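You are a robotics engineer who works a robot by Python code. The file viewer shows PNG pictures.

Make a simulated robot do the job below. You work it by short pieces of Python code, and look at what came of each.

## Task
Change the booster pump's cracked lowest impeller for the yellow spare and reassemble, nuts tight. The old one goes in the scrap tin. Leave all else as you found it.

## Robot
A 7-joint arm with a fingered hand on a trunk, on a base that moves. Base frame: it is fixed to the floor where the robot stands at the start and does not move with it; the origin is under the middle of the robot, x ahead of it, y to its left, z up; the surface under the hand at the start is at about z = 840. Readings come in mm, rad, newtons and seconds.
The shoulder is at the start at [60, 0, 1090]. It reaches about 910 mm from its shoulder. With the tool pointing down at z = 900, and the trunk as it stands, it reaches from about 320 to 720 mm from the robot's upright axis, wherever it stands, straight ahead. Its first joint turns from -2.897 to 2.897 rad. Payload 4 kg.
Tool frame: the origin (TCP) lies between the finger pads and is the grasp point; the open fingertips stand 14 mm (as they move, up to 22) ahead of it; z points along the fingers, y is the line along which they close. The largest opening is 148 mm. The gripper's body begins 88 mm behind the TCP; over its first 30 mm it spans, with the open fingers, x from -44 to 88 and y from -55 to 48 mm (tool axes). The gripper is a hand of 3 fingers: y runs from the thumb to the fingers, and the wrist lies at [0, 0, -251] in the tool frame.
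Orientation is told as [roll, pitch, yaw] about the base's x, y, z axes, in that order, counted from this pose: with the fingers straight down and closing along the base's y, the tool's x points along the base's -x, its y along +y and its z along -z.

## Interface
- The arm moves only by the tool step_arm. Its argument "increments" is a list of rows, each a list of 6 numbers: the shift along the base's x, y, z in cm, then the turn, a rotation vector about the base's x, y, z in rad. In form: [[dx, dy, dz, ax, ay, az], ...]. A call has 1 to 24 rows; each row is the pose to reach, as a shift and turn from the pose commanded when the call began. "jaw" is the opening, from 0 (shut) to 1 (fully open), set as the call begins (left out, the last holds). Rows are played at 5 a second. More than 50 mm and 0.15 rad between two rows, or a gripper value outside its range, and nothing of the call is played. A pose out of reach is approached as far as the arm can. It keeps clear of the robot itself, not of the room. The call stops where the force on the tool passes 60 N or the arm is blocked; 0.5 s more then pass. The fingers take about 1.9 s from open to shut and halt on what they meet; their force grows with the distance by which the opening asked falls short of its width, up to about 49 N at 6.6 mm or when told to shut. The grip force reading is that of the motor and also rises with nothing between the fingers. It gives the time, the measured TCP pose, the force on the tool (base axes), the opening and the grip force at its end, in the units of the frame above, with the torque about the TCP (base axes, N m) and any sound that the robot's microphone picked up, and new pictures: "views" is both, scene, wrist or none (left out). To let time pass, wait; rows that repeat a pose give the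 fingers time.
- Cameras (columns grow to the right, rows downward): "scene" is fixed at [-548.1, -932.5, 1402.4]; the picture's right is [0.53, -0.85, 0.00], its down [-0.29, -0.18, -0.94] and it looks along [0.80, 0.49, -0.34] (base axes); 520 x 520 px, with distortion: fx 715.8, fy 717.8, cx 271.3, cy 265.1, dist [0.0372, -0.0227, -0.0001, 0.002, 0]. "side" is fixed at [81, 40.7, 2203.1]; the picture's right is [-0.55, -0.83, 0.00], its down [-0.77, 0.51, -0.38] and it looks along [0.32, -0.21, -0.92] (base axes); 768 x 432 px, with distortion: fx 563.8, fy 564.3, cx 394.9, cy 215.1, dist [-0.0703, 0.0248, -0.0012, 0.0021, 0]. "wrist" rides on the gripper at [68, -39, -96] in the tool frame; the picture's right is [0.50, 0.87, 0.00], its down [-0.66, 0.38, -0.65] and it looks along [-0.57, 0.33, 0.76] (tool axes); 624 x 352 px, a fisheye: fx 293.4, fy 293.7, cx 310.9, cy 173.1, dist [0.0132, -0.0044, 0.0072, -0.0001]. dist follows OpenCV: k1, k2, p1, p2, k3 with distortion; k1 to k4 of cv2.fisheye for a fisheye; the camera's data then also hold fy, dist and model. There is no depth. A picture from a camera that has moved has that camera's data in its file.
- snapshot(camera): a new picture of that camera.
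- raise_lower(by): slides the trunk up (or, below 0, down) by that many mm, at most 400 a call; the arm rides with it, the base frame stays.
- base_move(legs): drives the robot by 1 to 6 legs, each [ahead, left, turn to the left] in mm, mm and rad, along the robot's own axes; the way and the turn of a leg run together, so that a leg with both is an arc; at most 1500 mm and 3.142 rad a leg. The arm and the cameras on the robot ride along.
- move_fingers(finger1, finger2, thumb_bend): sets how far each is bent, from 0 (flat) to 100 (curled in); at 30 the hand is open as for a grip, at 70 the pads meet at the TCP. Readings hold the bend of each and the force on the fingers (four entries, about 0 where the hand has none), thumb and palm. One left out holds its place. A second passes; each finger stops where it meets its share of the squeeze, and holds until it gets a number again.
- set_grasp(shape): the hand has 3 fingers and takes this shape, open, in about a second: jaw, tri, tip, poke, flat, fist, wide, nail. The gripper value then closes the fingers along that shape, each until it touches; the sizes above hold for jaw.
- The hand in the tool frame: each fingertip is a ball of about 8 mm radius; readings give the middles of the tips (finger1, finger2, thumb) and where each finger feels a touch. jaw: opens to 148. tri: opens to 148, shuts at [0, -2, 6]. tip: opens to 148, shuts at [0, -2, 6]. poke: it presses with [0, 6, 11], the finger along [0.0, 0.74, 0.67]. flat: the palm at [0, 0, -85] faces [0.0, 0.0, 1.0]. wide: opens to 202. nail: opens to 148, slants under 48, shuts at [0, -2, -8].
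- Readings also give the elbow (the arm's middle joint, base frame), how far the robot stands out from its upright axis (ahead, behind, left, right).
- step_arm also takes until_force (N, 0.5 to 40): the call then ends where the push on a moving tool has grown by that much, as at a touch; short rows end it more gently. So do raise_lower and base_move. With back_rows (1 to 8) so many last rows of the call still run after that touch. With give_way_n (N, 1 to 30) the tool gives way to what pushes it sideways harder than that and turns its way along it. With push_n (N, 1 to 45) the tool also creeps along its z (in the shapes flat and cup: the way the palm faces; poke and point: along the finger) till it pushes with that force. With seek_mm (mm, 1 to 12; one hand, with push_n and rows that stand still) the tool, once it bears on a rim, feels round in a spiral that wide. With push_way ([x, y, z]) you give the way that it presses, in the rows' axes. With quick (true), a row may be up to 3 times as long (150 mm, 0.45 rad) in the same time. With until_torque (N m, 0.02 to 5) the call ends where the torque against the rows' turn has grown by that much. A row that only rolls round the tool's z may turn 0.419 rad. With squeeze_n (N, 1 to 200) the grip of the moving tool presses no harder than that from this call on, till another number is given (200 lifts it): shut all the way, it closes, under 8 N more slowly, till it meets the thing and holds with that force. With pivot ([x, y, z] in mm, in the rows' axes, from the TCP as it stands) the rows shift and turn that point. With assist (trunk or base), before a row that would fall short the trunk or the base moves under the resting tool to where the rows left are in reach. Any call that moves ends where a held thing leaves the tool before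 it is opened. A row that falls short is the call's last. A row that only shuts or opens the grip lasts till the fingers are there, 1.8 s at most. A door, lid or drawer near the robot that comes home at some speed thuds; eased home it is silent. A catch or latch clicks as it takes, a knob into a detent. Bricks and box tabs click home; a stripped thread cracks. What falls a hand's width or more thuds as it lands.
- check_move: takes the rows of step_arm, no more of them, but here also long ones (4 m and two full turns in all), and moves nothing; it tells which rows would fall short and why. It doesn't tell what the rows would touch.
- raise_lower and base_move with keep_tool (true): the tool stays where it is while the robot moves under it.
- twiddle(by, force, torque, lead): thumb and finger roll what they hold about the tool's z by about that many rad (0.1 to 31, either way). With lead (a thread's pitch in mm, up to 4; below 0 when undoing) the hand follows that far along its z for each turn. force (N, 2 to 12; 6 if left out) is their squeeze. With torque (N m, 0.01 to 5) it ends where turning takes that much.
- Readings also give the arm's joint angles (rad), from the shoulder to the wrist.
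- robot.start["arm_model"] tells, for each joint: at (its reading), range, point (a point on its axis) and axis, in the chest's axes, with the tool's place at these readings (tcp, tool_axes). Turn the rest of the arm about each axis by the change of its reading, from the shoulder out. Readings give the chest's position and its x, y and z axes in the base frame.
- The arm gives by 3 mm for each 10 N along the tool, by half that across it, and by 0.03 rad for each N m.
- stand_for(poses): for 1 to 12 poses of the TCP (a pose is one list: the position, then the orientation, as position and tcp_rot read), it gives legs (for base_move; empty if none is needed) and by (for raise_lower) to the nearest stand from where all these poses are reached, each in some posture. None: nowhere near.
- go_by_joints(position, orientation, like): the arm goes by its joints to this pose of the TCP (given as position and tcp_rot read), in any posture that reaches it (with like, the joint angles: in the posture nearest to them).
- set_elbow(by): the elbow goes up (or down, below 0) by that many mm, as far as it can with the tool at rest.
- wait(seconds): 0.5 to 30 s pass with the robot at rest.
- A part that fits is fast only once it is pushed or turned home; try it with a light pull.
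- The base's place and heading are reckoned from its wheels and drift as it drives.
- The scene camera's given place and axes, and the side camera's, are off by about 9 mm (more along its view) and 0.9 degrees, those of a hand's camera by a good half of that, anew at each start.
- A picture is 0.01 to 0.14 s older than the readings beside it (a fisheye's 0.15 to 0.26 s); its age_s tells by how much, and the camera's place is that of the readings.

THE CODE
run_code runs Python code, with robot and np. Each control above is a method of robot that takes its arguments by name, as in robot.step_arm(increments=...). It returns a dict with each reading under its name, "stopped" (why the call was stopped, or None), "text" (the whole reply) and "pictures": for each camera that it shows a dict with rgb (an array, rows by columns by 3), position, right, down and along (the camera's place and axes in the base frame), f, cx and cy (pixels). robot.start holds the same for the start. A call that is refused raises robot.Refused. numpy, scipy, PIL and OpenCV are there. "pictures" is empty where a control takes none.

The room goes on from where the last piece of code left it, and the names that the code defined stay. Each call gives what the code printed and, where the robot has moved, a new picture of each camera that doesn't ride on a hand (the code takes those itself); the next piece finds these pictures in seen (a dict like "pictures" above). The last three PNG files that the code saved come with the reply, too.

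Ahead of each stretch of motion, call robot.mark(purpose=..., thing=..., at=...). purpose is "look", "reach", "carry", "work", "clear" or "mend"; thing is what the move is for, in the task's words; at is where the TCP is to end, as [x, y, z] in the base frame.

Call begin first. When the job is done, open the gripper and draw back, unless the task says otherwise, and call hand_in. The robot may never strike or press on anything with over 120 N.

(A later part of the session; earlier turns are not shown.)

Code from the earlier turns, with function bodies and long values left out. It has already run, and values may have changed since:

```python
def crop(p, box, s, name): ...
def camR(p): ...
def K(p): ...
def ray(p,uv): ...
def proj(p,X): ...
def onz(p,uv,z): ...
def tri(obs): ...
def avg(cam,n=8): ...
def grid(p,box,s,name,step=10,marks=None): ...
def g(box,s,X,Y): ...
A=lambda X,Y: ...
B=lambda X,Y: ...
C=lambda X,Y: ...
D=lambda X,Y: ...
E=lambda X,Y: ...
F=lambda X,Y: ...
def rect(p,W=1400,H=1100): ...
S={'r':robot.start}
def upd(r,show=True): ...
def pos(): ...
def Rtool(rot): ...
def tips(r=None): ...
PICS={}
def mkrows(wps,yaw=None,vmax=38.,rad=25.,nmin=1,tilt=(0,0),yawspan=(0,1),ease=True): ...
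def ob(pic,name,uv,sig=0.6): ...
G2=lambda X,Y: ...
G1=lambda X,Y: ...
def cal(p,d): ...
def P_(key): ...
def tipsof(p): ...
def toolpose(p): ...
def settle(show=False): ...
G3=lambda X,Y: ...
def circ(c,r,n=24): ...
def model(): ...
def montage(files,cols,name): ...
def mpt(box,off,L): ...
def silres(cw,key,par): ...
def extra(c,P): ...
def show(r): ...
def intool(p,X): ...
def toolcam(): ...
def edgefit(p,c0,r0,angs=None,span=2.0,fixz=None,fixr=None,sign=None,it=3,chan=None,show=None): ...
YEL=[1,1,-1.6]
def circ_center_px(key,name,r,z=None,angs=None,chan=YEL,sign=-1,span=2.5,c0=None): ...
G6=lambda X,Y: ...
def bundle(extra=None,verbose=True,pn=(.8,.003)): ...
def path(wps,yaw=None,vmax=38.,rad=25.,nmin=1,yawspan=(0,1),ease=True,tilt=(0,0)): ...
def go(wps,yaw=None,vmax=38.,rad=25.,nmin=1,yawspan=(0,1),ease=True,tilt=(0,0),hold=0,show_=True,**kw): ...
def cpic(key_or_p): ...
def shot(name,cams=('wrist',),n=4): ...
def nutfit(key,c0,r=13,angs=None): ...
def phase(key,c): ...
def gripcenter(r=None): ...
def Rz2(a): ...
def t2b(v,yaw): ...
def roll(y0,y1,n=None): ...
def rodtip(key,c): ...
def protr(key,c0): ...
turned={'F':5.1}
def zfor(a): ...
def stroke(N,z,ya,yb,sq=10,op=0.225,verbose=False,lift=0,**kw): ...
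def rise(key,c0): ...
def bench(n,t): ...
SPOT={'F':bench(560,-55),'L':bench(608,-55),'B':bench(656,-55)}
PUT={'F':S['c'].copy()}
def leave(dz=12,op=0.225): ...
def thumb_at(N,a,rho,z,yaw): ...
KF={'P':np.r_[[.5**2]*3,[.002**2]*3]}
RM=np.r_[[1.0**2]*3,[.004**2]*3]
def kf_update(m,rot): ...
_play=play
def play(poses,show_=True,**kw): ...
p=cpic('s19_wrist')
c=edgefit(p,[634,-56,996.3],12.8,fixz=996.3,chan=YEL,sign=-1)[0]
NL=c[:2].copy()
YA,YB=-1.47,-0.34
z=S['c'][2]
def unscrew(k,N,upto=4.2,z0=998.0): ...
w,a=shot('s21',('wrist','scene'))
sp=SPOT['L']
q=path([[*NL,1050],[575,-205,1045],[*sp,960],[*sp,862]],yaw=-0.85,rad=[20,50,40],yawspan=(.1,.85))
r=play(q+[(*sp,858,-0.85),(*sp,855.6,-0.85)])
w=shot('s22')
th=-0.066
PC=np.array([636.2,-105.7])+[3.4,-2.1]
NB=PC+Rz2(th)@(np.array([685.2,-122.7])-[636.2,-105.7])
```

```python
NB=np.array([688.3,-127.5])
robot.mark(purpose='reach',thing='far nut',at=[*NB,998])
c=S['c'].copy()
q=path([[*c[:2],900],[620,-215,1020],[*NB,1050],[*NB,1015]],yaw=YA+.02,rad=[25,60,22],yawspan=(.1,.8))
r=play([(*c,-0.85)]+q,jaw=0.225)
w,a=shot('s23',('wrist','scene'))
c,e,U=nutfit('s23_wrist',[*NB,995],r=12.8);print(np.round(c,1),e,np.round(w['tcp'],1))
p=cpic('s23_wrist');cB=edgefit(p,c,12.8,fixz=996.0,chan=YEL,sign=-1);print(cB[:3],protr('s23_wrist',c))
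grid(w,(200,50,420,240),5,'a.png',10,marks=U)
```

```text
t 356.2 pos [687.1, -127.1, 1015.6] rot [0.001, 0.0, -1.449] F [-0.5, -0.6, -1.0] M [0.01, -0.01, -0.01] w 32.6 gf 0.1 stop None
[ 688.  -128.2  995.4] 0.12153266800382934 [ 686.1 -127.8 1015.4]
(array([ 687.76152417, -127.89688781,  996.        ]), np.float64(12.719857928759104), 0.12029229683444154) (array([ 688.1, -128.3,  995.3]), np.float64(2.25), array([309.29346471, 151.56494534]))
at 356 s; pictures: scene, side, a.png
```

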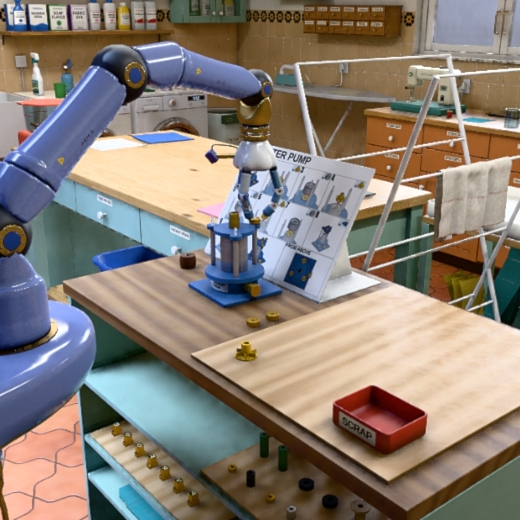

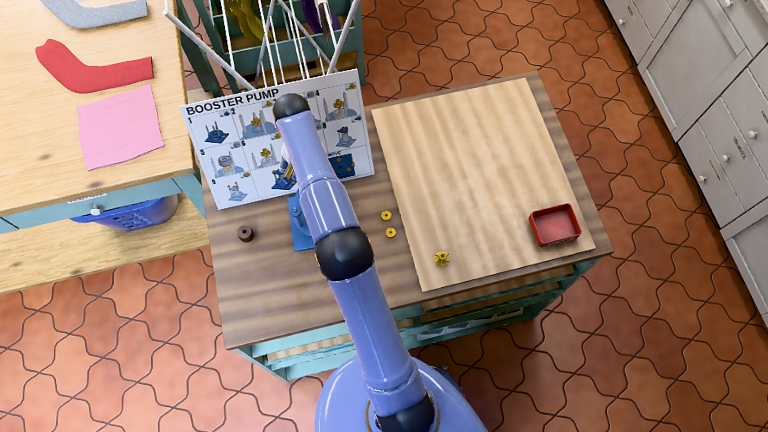

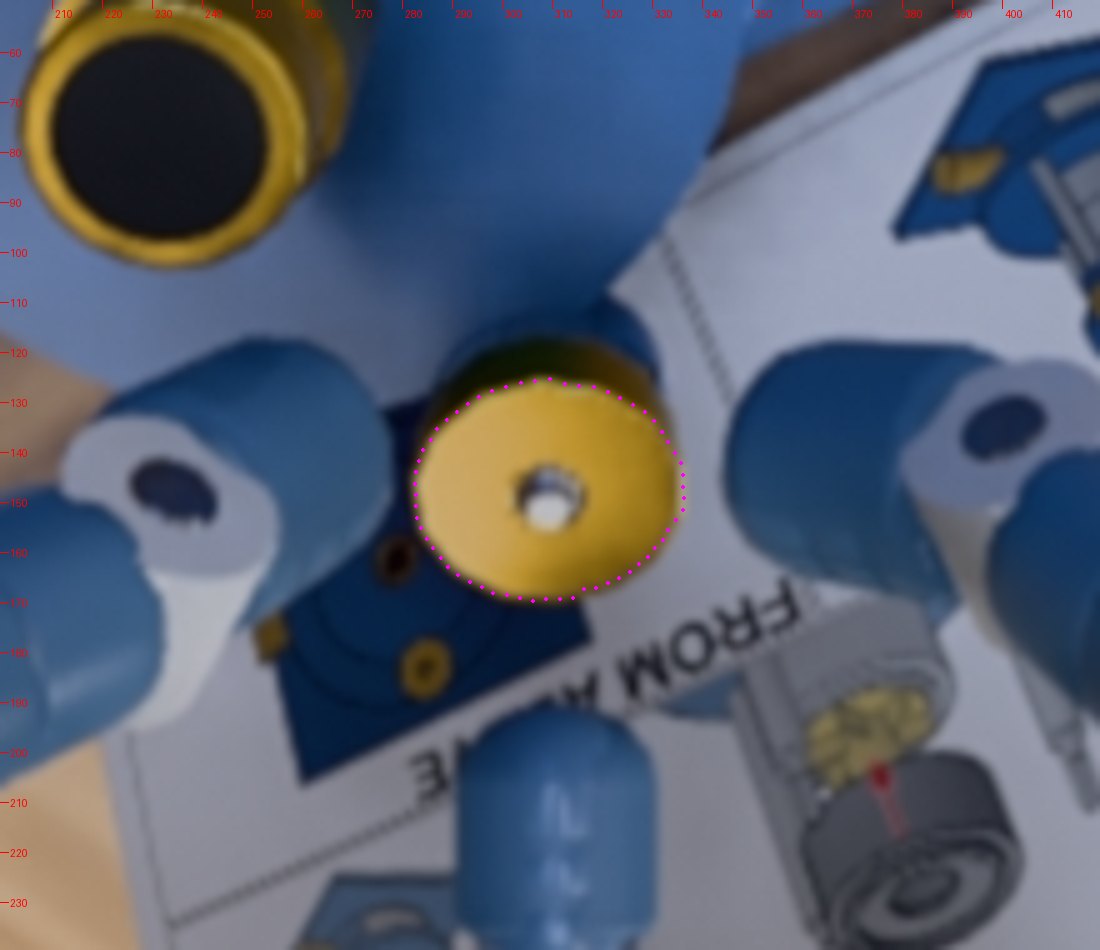

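```python
NB=np.array([687.6,-127.8])
r=go([[*NB,998.5]],yaw=YA+.02,vmax=5,ease=False,until_force=4);show(r)
robot.mark(purpose='work',thing='far nut: unscrew',at=[*NB,1002])
z=S['c'][2];r=play([(*NB,z,YA+.02)]*4+[(*NB,z,a) for a in roll(YA+.02,YB,6)],jaw=0,squeeze_n=20);show(r);print(gripcenter(r));turned['B']=1.1
r=stroke(NB,998.5,YA,YB,sq=14,verbose=True);turned['B']+=YB-YA
r=stroke(NB,998.5,YA,YB,verbose=True);turned['B']+=YB-YA
w=shot('s24');print(turned['B']/6.283,protr('s24_wrist',[*NB,997]))
grid(w,(200,50,420,240),5,'a.png',10)
```

```text
t 357.3 pos [687.2, -127.4, 999.1] rot [0.001, 0.0, -1.448] F [0.1, 0.4, -0.2] M [0.0, -0.01, -0.01] w 32.6 gf 0.0 stop None
{'fingertips': [[20.9, 13.2, 5.6], [-21.6, 12.0, 6.1], [0.1, -24.7, 5.6]], 'bend': [61.0, 61.0, 61.0], 'finger forces': [0.0, 0.0, 0.0, 0.1, 0.0, 0.1]}
["joints allow a turn about the tool's z of: [3.665, -2.967]"]
t 360.3 pos [686.6, -127.0, 999.0] rot [-0.002, 0.001, -0.337] F [-1.6, 0.0, 0.2] M [0.01, 0.02, -0.03] w 20.3 gf 20.0 stop None
{'fingertips': [[15.3, 7.0, 5.5], [-15.4, 7.8, 6.1], [-0.1, -17.5, 5.0]], 'bend': [66.0, 65.0, 64.0], 'finger forces': [16.2, 20.6, 0.0, 0.0, 18.9, 0.0]}
['touch: [[9.8, 6.9, 5.0], [-12.4, 5.0, 6.3], [-0.9, -12.1, 5.2]]', "joints allow a turn about the tool's z of: [4.887, -1.92]"]
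(array([-0.25104386, -0.31505814]), np.float64(17.185605628326677))
[-0.3, 0.3, 0.7] | 364.7 [-2.5, 1.7, 0.3] [0.06, -0.02, -0.02] 21.7 [-1.1 -0.5] None
[-0.4, 0.8, -0.2] | 368.7 [-0.8, -0.8, 1.2] [-0.04, 0.02, -0.04] 21.4 [ 0.6 -0.1] None
0.5347763807098519 (array([ 689.8, -126.7,  993.8]), np.float64(2.2), array([312.14812454, 175.6019665 ]))
at 369 s; pictures: scene, side, a.png
```

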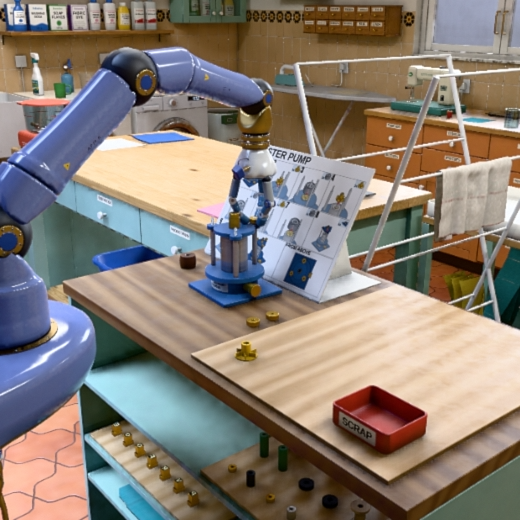

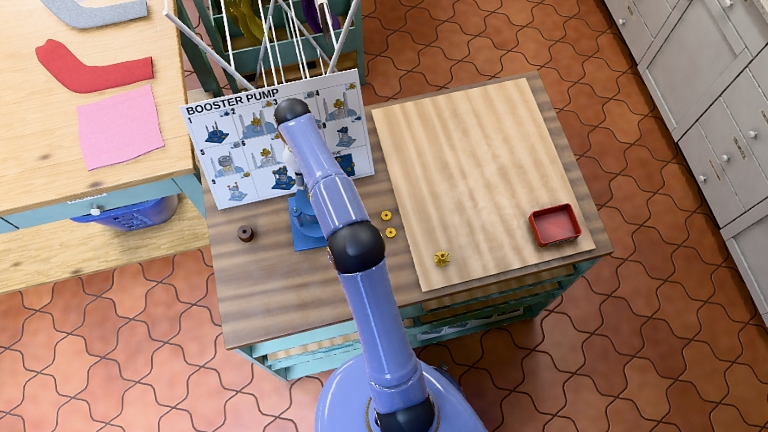

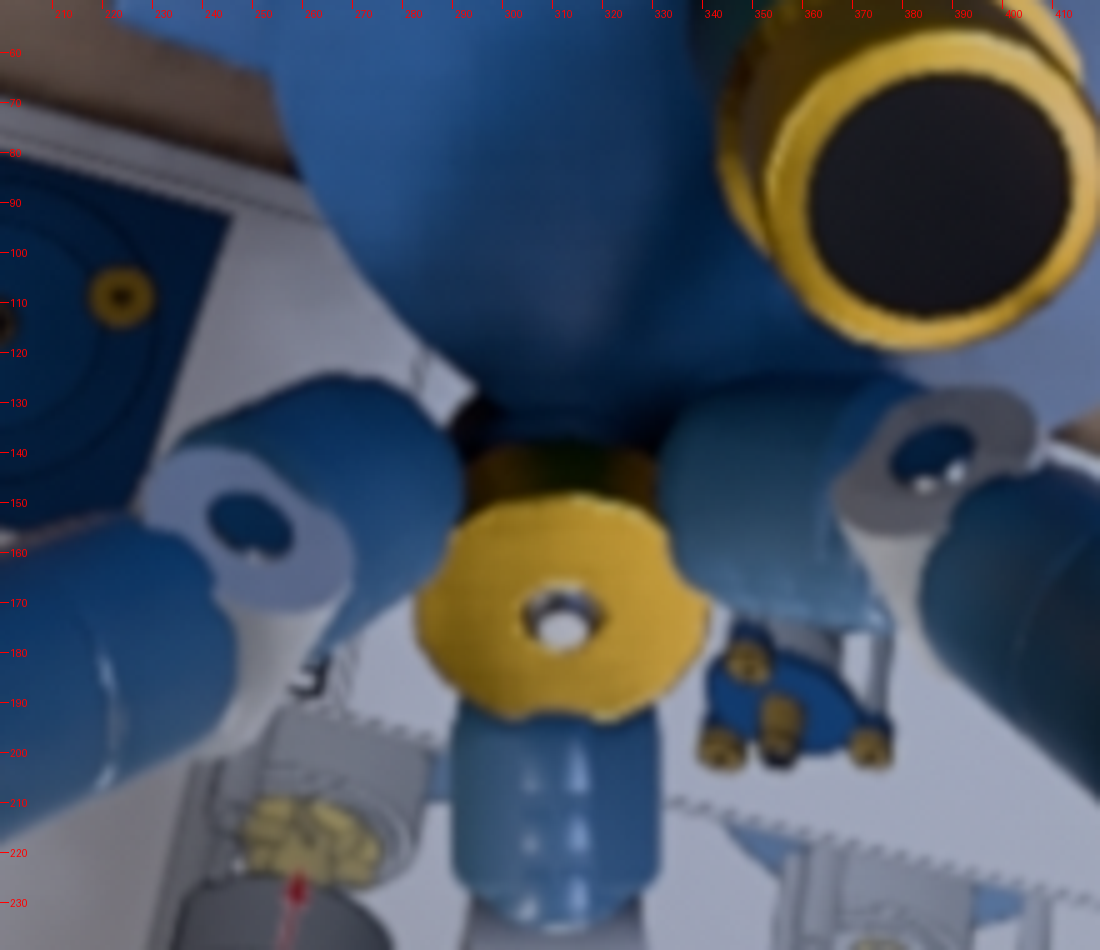

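```python
r=unscrew('B',NB,upto=4.1)
robot.mark(purpose='carry',thing='far nut',at=[*SPOT['B'],855])
r=play([(*NB,S['c'][2]+d,YB) for d in (3,7,12,17)],until_force=4);show(r)
w,a=shot('s25',('wrist','scene'))
grid(w,(230,70,400,240),5,'t1.png',10);grid(a,(220,185,280,245),14,'t2.png',10);montage(['t1.png','t2.png'],2,'a.png')
```

```text
[0.2, -0.4, 1.5] | 372.9 [-0.6, 0.2, 0.8] [0.01, -0.02, -0.03] 21.3 [-0.4 -0.6] None
[0.3, -0.3, -0.4] | 377.2 [0.9, -2.5, -0.2] [-0.03, 0.01, -0.02] 21.9 [0.1 0. ] None
[0.2, -0.1, 0.4] | 381.2 [-1.0, 1.1, 0.5] [-0.01, -0.01, -0.05] 21.8 [0.1 0. ] None
[-1.0, -0.1, 0.2] | 385.4 [-0.2, 0.3, -0.2] [0.04, -0.03, -0.02] 19.0 [-1.1 -0.3] None
   turns 1.25 (array([ 689.2, -127.4,  996. ]), np.float64(1.1), array([309.94295671, 175.70804292]))
[-0.6, -0.2, -0.4] | 389.6 [0.3, -0.5, 0.1] [0.0, -0.04, -0.03] 22.7 [0.  0.1] None
[0.0, -0.3, 0.5] | 393.6 [0.7, 0.7, -0.8] [-0.02, -0.01, -0.02] 20.4 [ 0.8 -0.3] None
[0.4, -0.3, 1.1] | 397.9 [-2.5, -2.2, -0.3] [-0.04, 0.0, -0.06] 19.4 [-0.3  0.2] None
[-0.3, -0.4, 0.1] | 402.3 [-0.8, 0.0, 0.6] [-0.01, -0.02, -0.04] 20.6 [ 0.4 -0.5] None
   turns 1.97 (array([ 689.8, -127.3,  996.1]), np.float64(0.55), array([310.02095725, 174.89479554]))
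[0.4, -0.1, 0.1] | 406.5 [-0.6, 0.4, 0.0] [0.01, 0.01, -0.02] 21.8 [ 0.2 -0.7] None
[0.1, -0.2, 0.2] | 410.5 [-1.4, -0.2, -0.3] [-0.01, 0.03, -0.04] 21.6 [-0.8 -0.3] None
[-0.3, 0.3, 1.5] | 414.9 [-1.7, 0.9, 0.3] [-0.02, 0.0, -0.01] 22.6 [-0.6  0.9] None
[0.4, 0.3, -0.1] | 419.0 [3.2, -0.9, 0.2] [0.0, -0.04, -0.01] 22.2 [-0.   0.6] None
   turns 2.69 (array([ 689.2, -126.1,  997.1]), np.float64(-0.05), array([312.86921296, 173.89621914]))
[0.1, -0.3, -0.2] | 423.5 [1.2, 1.4, 0.1] [0.02, 0.0, -0.03] 22.5 [ 0.2 -0.3] None
[0.0, -0.8, -0.2] | 427.9 [0.2, -0.4, -0.6] [-0.02, 0.03, -0.06] 19.6 [-0.4  1. ] None
[-0.5, 0.8, 0.5] | 431.9 [1.1, -0.8, 0.4] [-0.01, 0.01, -0.03] 20.2 [ 0.8 -0.5] None
[-1.0, -1.2, 0.1] | 435.9 [-1.0, 0.7, -0.1] [-0.01, 0.0, -0.04] 20.1 [ 0.2 -0.3] None
   turns 3.41 (array([ 689.7, -126.9,  997.5]), np.float64(-0.7), array([310.93668645, 173.02589012]))
[0.4, -0.2, 0.8] | 440.3 [-0.1, 0.3, 0.7] [0.01, -0.01, -0.03] 20.7 [-0.5 -0.5] None
[0.3, -0.4, 0.0] | 444.3 [-2.0, -0.2, 0.6] [-0.02, 0.01, -0.02] 21.7 [-0.2  0.1] None
   turns 3.77 (array([ 690.1, -126.3,  996.9]), np.float64(-1.15), array([312.15121434, 171.92506746]))
[0.5, 0.0, 0.7] | 448.5 [0.2, -0.2, 0.2] [-0.01, -0.04, -0.01] 19.9 [ 1.  -0.6] None
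   turns 3.95 (array([ 689.2, -126.9,  997.3]), np.float64(-1.1), array([311.30088583, 170.35172244]))
[1.6, 0.9, -0.6] | 452.7 [1.2, -1.9, 0.0] [-0.01, -0.02, -0.04] 20.7 [-0.2  0.3] None
   turns 4.13 (array([ 689.7, -126.6,  998.2]), np.float64(-1.35), array([312.20960759, 172.1465549 ]))
t 453.8 pos [686.4, -127.9, 1003.5] rot [0.003, 0.006, -0.341] F [1.6, -1.9, -0.1] M [-0.01, -0.01, -0.03] w 20.1 gf 9.4 stop stopped in row 3: the force on the tool changed by as much as was asked; the commanded pose now lies on the row's line, as far along as the tool got
{'fingertips': [[16.3, 8.3, 5.6], [-15.2, 9.5, 5.7], [0.0, -17.2, 6.3]], 'bend': [65.0, 65.0, 64.0], 'finger forces': [9.8, 8.7, 0.0, 0.0, 8.8, 0.1]}
['touch: [[12.0, 7.3, 5.7], [-10.7, 7.0, 6.2], [2.1, -12.1, 5.5]]', "joints allow a turn about the tool's z of: [4.887, -1.92]", "stopped in row 3: the force on the tool changed by as much as was asked; the commanded pose now lies on the row's line, as far along as the tool got"]
at 454 s; pictures: scene, side, a.png
```

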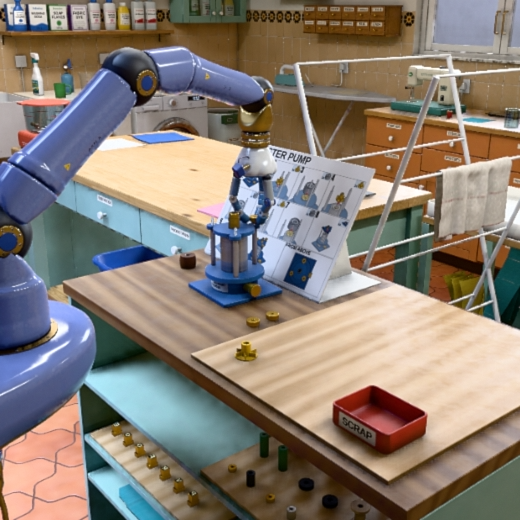

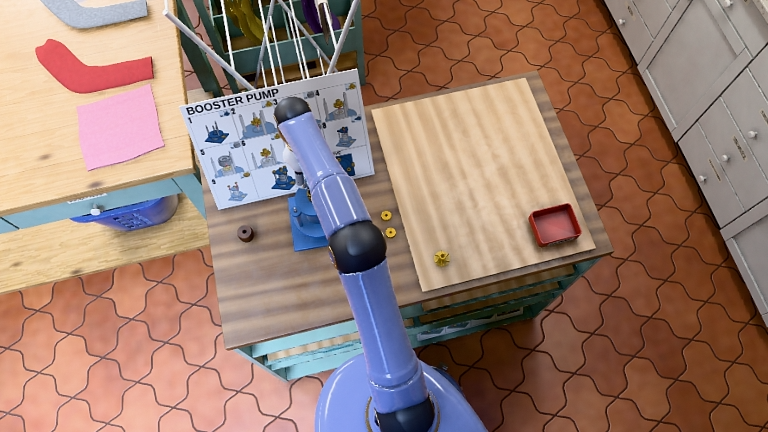

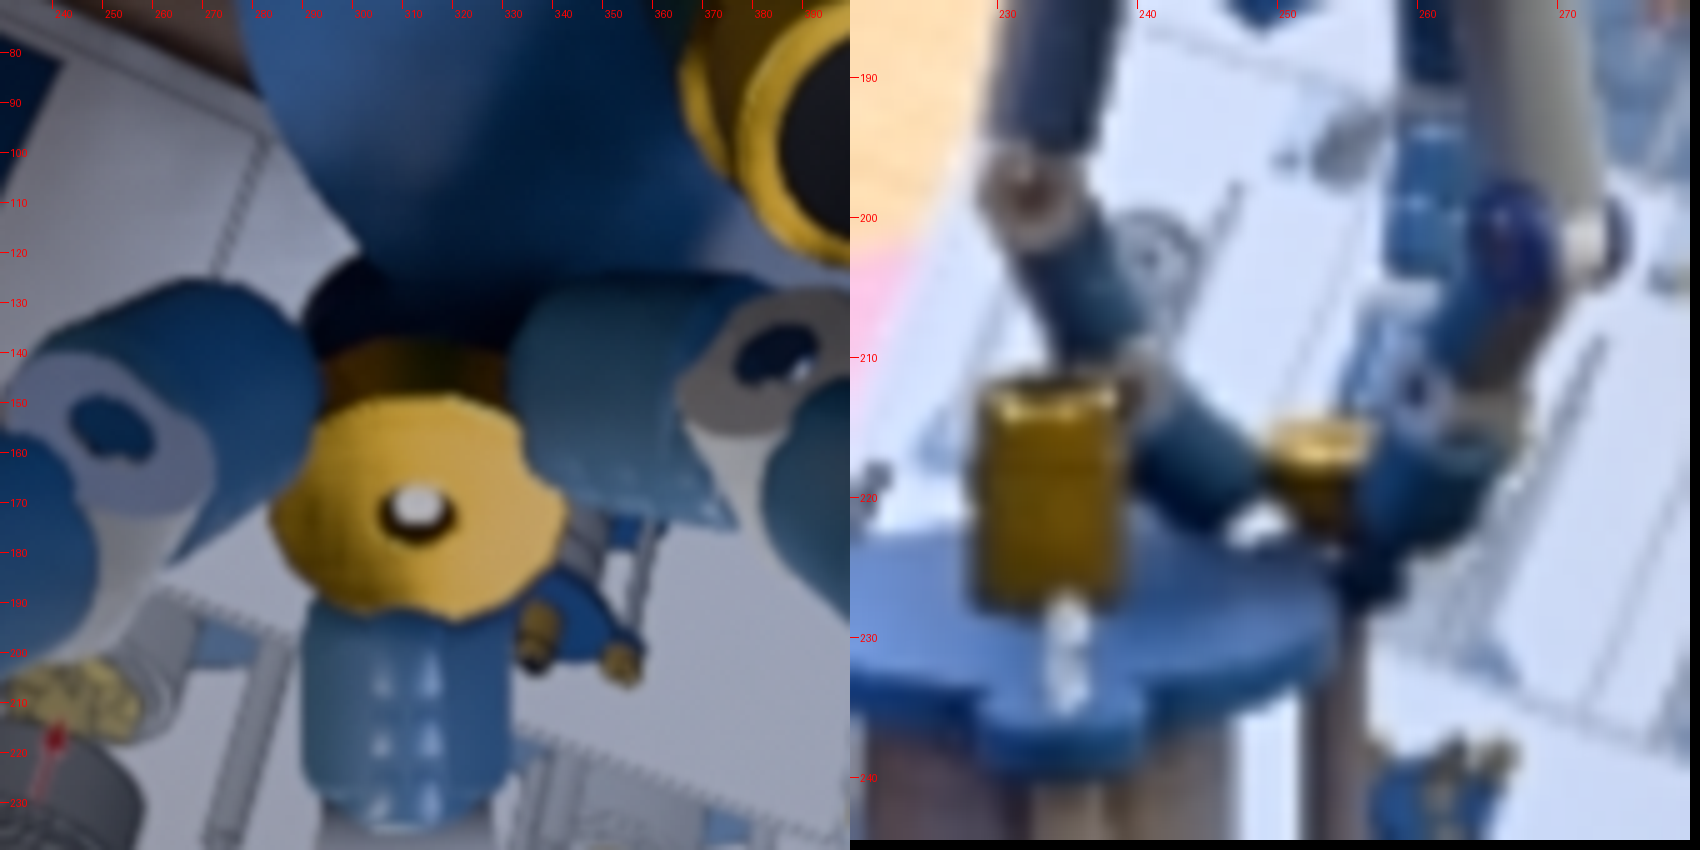

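```python
robot.mark(purpose='work',thing='far nut: unscrew',at=[*NB,1002])
print(S['c'])
for i in range(2):
    r=stroke(NB,1001.9,YA,YB,verbose=True);turned['B']+=YB-YA
    shot('tmp',n=2);print('   turns',round(turned['B']/6.283,2),protr('tmp_wrist',[*(NB+[1,.3]),999]))
robot.mark(purpose='carry',thing='far nut',at=[*SPOT['B'],855])
r=play([(*NB,S['c'][2]+d,YB) for d in (3,7,12,17)],until_force=4);show(r)
w,a=shot('s25',('wrist','scene'))
grid(w,(230,70,400,240),5,'t1.png',10);grid(a,(220,185,280,245),14,'t2.png',10);montage(['t1.png','t2.png'],2,'a.png')
```

```text
[ 687.6        -127.8        1003.47501071]
[-0.8, 0.1, 0.4] | 457.2 [-3.1, -0.8, -0.9] [-0.01, 0.04, -0.01] 20.7 [0.5 1.1] None
   turns 4.31 (array([ 689.6, -126.1,  999.6]), np.float64(-2.05), array([313.37539918, 172.61279653]))
[-0.7, 0.0, 0.4] | 461.6 [-0.5, 0.0, -0.2] [-0.01, 0.0, 0.0] 19.6 [-0.2  1.6] None
   turns 4.49 (array([ 688.7, -126.5, 1000.4]), np.float64(-2.3), array([312.03513282, 172.09699015]))
t 462.8 pos [686.0, -128.0, 1018.3] rot [0.002, 0.0, -0.341] F [-0.2, -0.2, -0.5] M [0.02, -0.03, -0.01] w 19.1 gf 7.1 stop None
{'fingertips': [[15.9, 8.8, 6.2], [-15.8, 10.5, 6.3], [0.0, -15.9, 5.7]], 'bend': [64.0, 64.0, 65.0], 'finger forces': [6.9, 5.7, 0.1, 0.0, 6.9, 0.0]}
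['touch: [[12.0, 5.8, 5.7], [-9.8, 7.8, 6.2], [0.7, -11.3, 5.3]]', "joints allow a turn about the tool's z of: [4.712, -1.92]"]
at 463 s; pictures: scene, side, a.png
```

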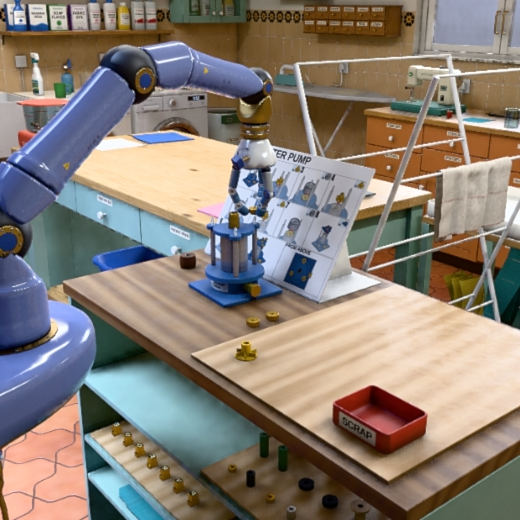

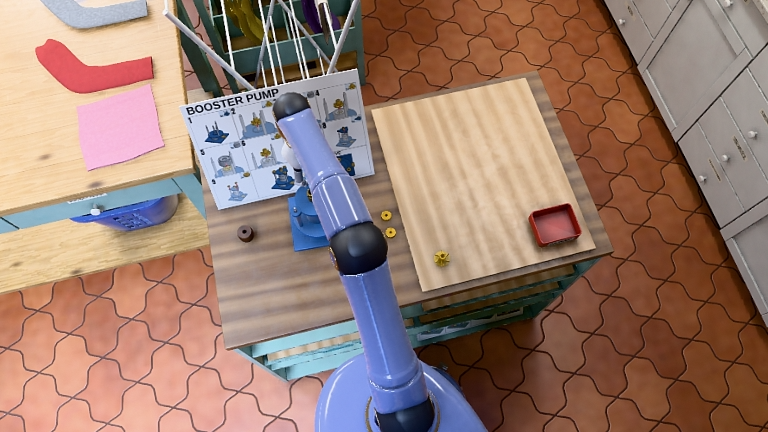

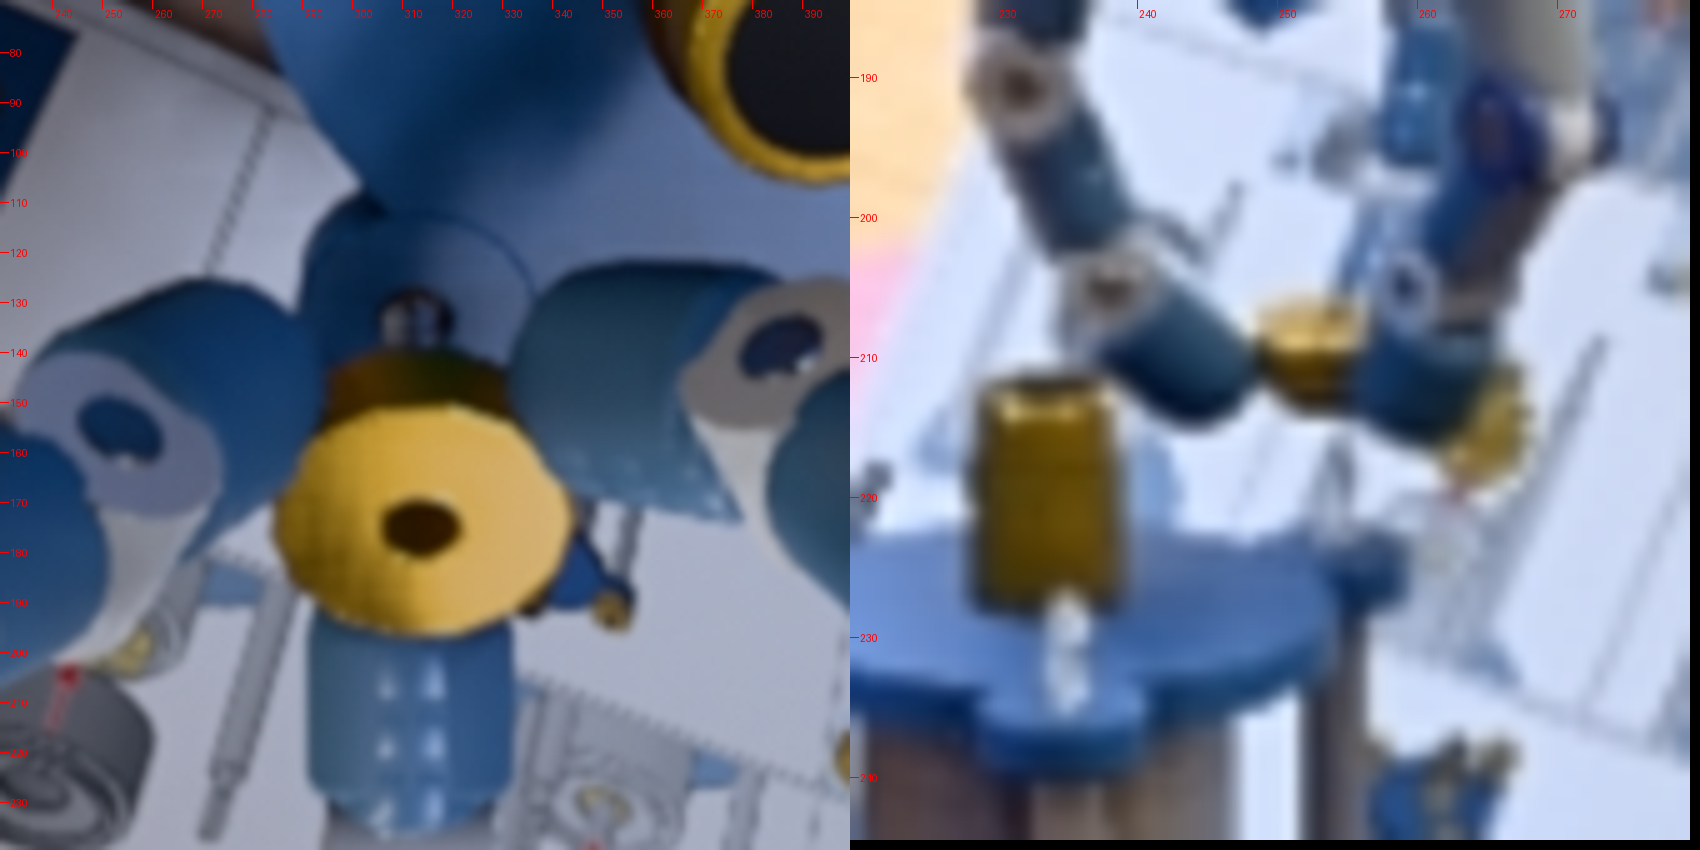

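```python
sp=SPOT['B']
q=path([[*NB,1042],[620,-245,1020],[*sp,940],[*sp,862]],yaw=-0.85,rad=[14,45,35],yawspan=(.1,.85))
r=play(q+[(*sp,858,-0.85),(*sp,855.6,-0.85)]);PUT['B']=np.array([*sp,855.6])
PC=np.array([640.1,-107.4]);YP=0.119
robot.mark(purpose='reach',thing='pump head',at=[*PC,1005])
c=S['c'].copy()
q=path([[*c[:2],910],[605,-225,1030],[*PC,1066],[*PC,1036]],yaw=YP,rad=[25,55,22],yawspan=(.15,.9))
r=play([(*c,-0.85)]+q,jaw=0.235)
w,a,b=shot('s26',('wrist','scene','side'))
p=cpic('s26_wrist');cP=edgefit(p,[*PC,1015.7],7.7,fixz=1015.7,chan=[1,1,0],sign=1,span=2);print(cP[:3],w['tcp'],S['c'])
grid(w,(150,20,470,260),3.6,'a.png',10,marks=cP[3])
```

```text
t 465.5 pos [599.8, -272.9, 856.2] rot [0.003, 0.001, -0.852] F [-0.2, 0.1, -0.3] M [0.0, -0.01, 0.02] w 19.8 gf 6.8 stop None
t 469.2 pos [639.4, -105.7, 1037.1] rot [0.003, 0.004, 0.116] F [0.1, -0.3, 0.9] M [-0.01, 0.0, 0.01] w 34.0 gf 0.1 stop None
(array([ 639.03381003, -109.23175269, 1015.7       ]), np.float64(7.54002799084189), 0.05148167256640779) [ 640.40026167 -104.82343636 1037.08197275] [ 640.07736568 -107.34503095 1036.15905447]
at 469 s; pictures: scene, side, a.png
```

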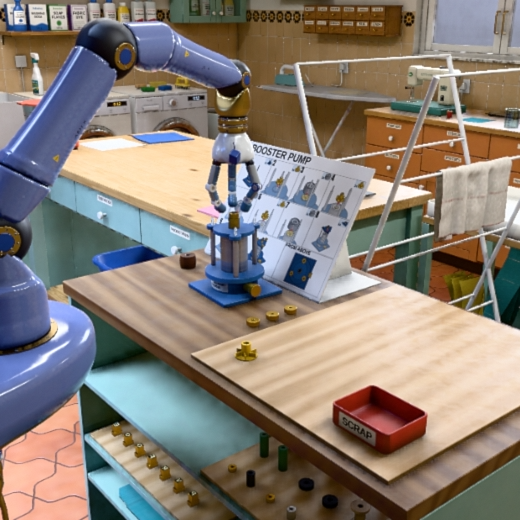

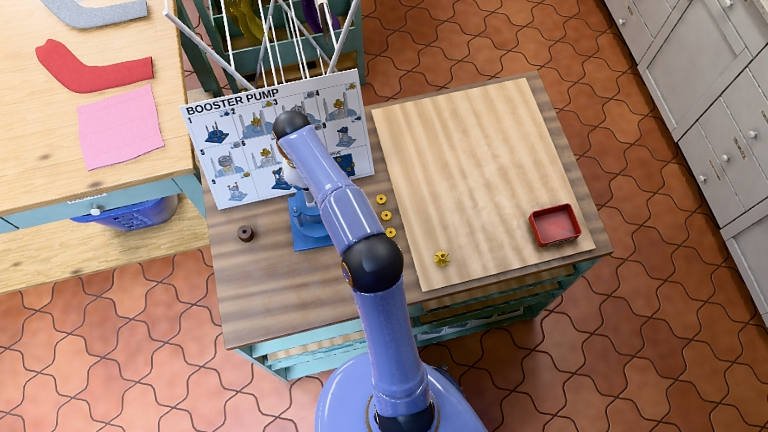

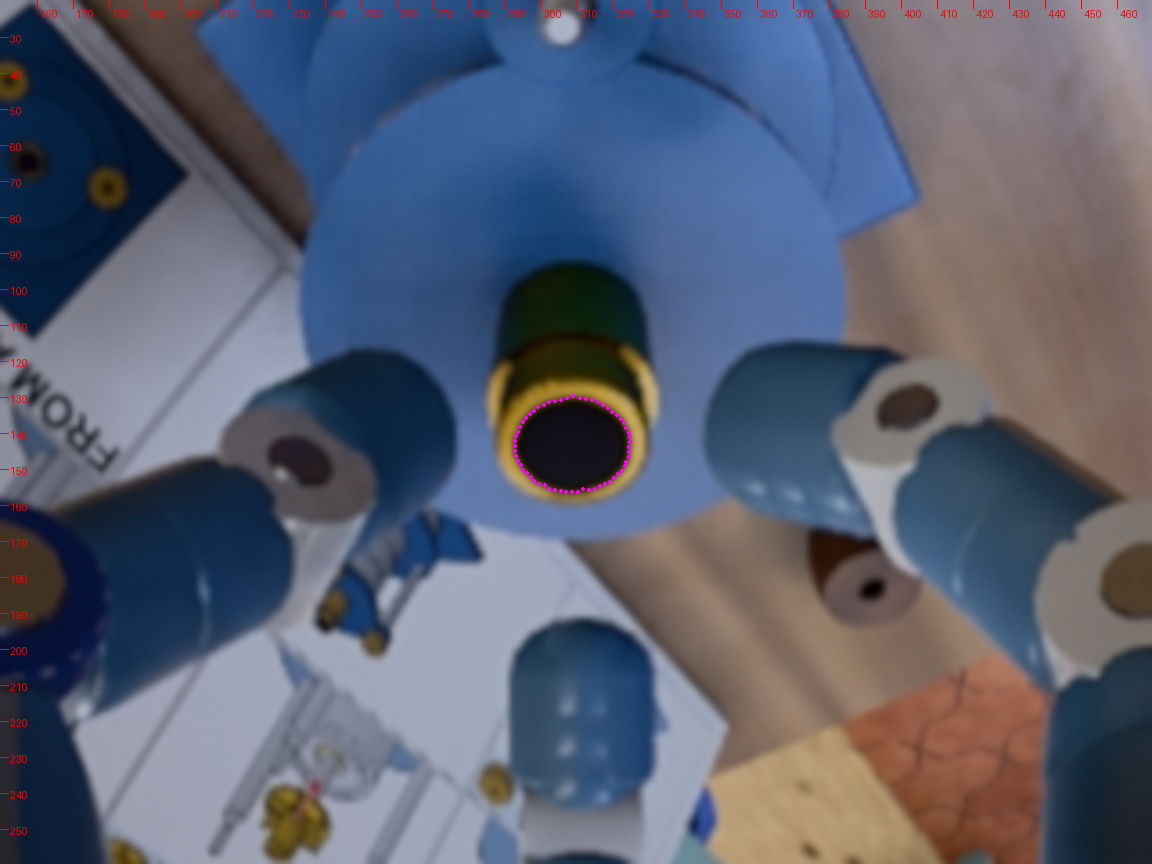

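```python
r=go([[639.4,-108.4,1003]],yaw=YP,vmax=10,nmin=5)
r=play([(639.4,-108.4,1003,YP)]*4,jaw=0,squeeze_n=12);show(r);print(gripcenter(r))
w,a=shot('s27',('wrist','scene'))
p=cpic('s27_wrist');cP=edgefit(p,[*PC,1015.7],7.6,fixz=1015.7,chan=[1,1,0],sign=1,span=2);print(cP[:3],w['tcp'],S['c'])
grid(w,(150,20,470,260),3.6,'a.png',10,marks=cP[3])
```

```text
t 470.5 pos [639.7, -109.2, 1005.0] rot [0.004, 0.005, 0.115] F [1.1, 0.3, 0.1] M [-0.02, -0.04, 0.01] w 34.0 gf 0.0 stop None
t 472.3 pos [639.2, -108.1, 1003.3] rot [0.004, 0.005, 0.115] F [-0.5, 0.1, 0.1] M [0.03, 0.03, -0.03] w 17.4 gf 8.1 stop None
{'fingertips': [[15.2, 9.3, 5.6], [-15.3, 10.0, 5.2], [0.2, -14.6, 5.8]], 'bend': [65.0, 65.0, 66.0], 'finger forces': [8.2, 7.0, 0.1, 0.1, 7.6, 0.0]}
['mean force: [-0.15, -0.18, 0.21]', 'touch: [[9.9, 7.4, 5.4], [-9.7, 6.7, 6.1], [-0.4, -9.8, 6.1]]', "joints allow a turn about the tool's z of: [5.411, -1.745]"]
(array([-0.21823856,  2.31960579]), np.float64(16.92477425296079))
(array([ 640.39616336, -105.32528117, 1015.7       ]), np.float64(7.793873318111228), 0.05565288791010525) [ 638.87460578 -108.1729367  1002.77531983] [ 639.39359853 -108.39039779 1003.0340225 ]
at 472 s; pictures: scene, side, a.png
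```

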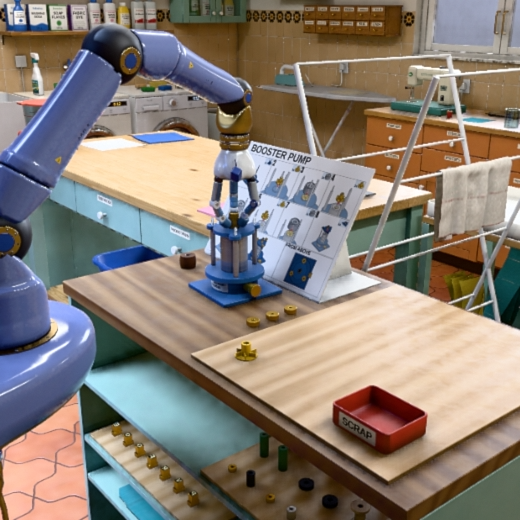

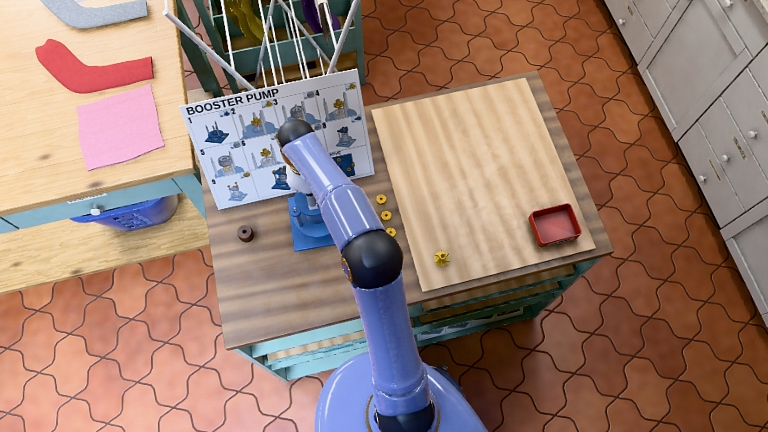

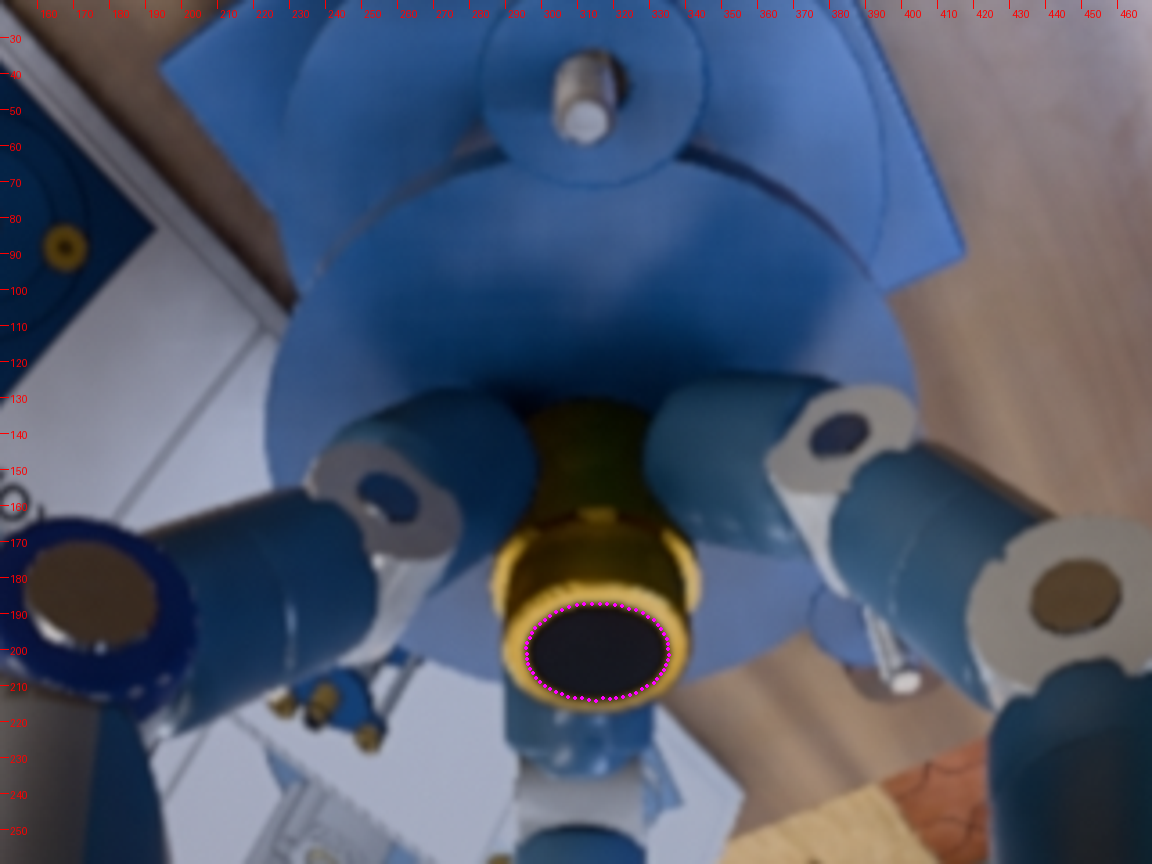

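```python
robot.mark(purpose='carry',thing='pump head',at=[489,-358,875])
H0=S['c'].copy()
r=play([(639.4,-108.4,1003+d,YP) for d in (2,5,10,15,20,25,30,35,40,45)],until_force=12);show(r)
w,a,b=shot('s28',('wrist','scene','side'))
grid(a,(195,185,275,275),11,'a.png',10);grid(w,(150,0,470,260),3.6,'b.png',10)
```

```text
t 474.8 pos [639.2, -108.0, 1045.4] rot [0.004, 0.005, 0.115] F [0.0, -0.8, -1.8] M [0.0, 0.0, 0.02] w 17.4 gf 11.9 stop None
{'fingertips': [[15.2, 9.3, 5.6], [-15.3, 10.0, 5.2], [0.3, -14.2, 5.1]], 'bend': [65.0, 65.0, 66.0], 'finger forces': [11.3, 10.3, 0.0, 0.0, 9.7, 0.0]}
['touch: [[9.8, 6.6, 5.5], [-10.4, 7.7, 5.5], [0.1, -8.5, 6.3]]', "joints allow a turn about the tool's z of: [5.411, -1.396]"]
at 475 s; pictures: scene, side, a.png, b.png
```

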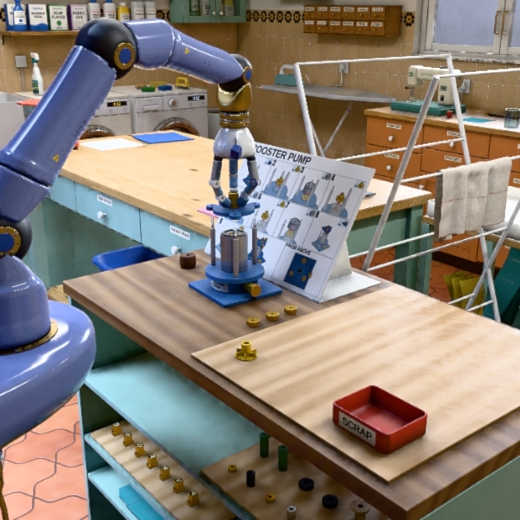

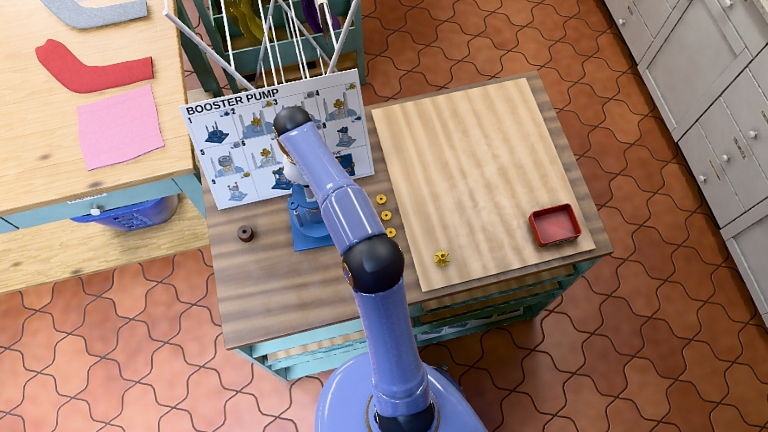

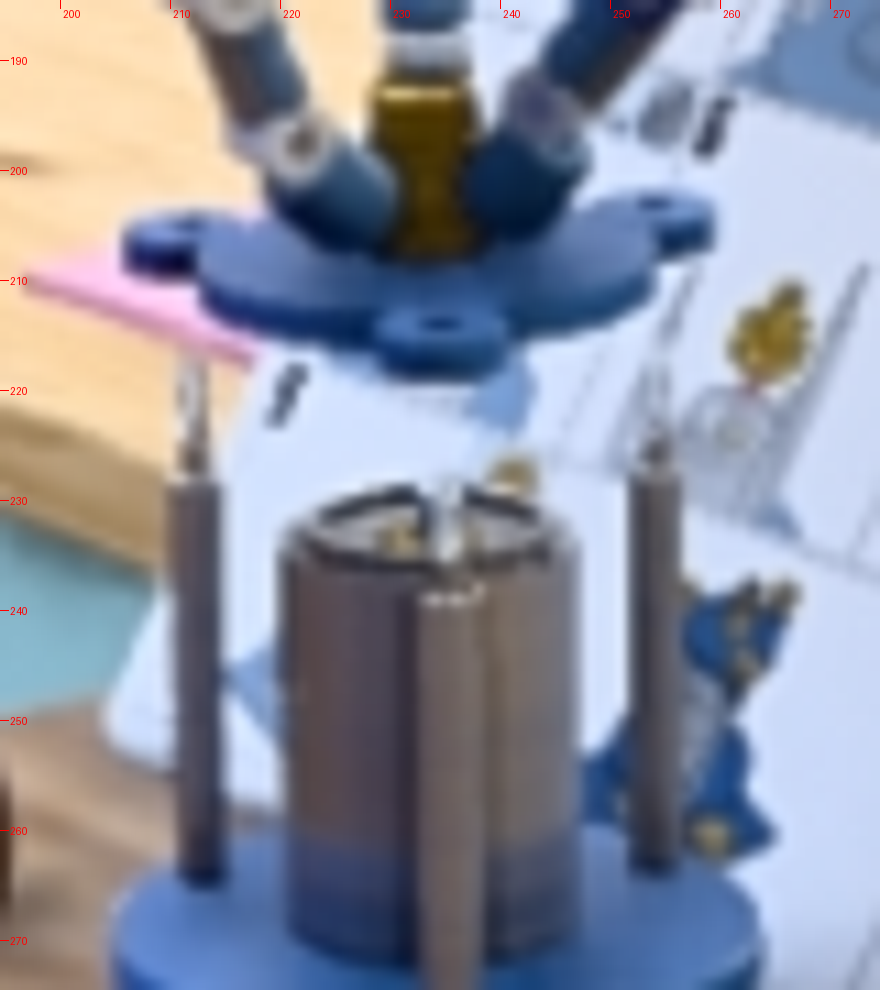

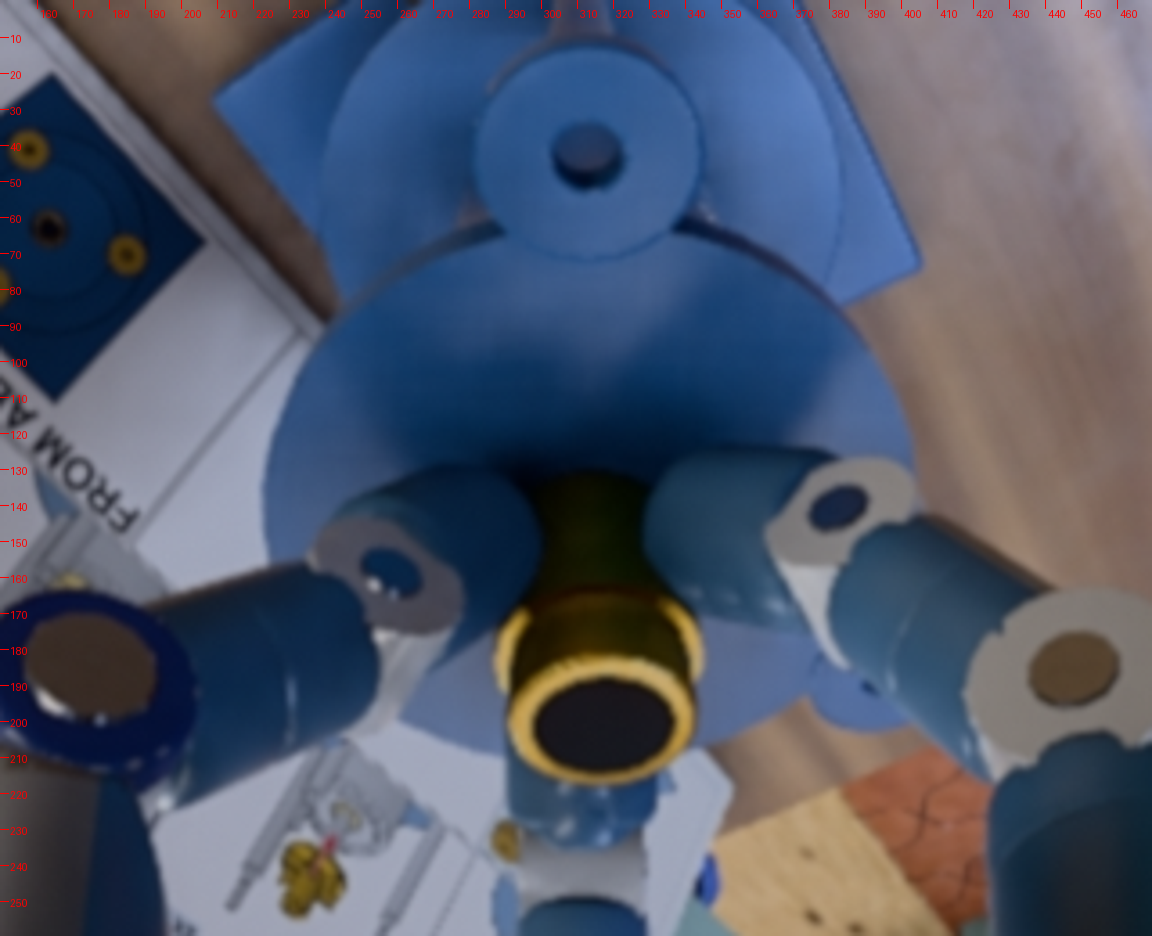

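```python
sp=np.array([486.,-367.])
r=go([[600,-190,1052],[*sp,980],[*sp,892]],yaw=YP,rad=[50,55])
r=go([[*sp,868]],vmax=3,ease=False,until_force=3.5);show(r);print(S['c'])
w,a,b=shot('s29',('wrist','scene','side'))
u=proj(P_('s29_scene'),S['c']).astype(int);grid(a,(u[0]-45,u[1]-25,u[0]+45,u[1]+40),10,'a.png',10)
grid(b,(280,165,365,260),10,'b.png',10)
```

```text
t 477.8 pos [485.5, -367.2, 895.3] rot [-0.001, -0.001, 0.117] F [0.6, -1.2, -2.2] M [0.01, -0.03, 0.0] w 17.4 gf 11.5 stop None
t 479.5 pos [486.5, -368.7, 881.2] rot [-0.001, -0.001, 0.117] F [0.6, 0.0, -1.1] M [0.0, -0.02, 0.0] w 17.1 gf 11.8 stop stopped in row 6: the force on the tool changed by as much as was asked; the commanded pose now lies on the row's line, as far along as the tool got
{'fingertips': [[15.2, 8.1, 5.2], [-15.4, 8.4, 4.5], [0.2, -15.6, 5.6]], 'bend': [65.0, 65.0, 66.0], 'finger forces': [12.1, 12.2, 0.0, 0.0, 10.2, 0.0]}
['touch: [[10.7, 6.9, 5.1], [-10.3, 5.8, 4.7], [0.1, -9.6, 6.7]]', "joints allow a turn about the tool's z of: [6.283, -1.222]", "stopped in row 6: the force on the tool changed by as much as was asked; the commanded pose now lies on the row's line, as far along as the tool got"]
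[ 486.         -367.          881.23076923]
at 480 s; pictures: scene, side, a.png, b.png
```

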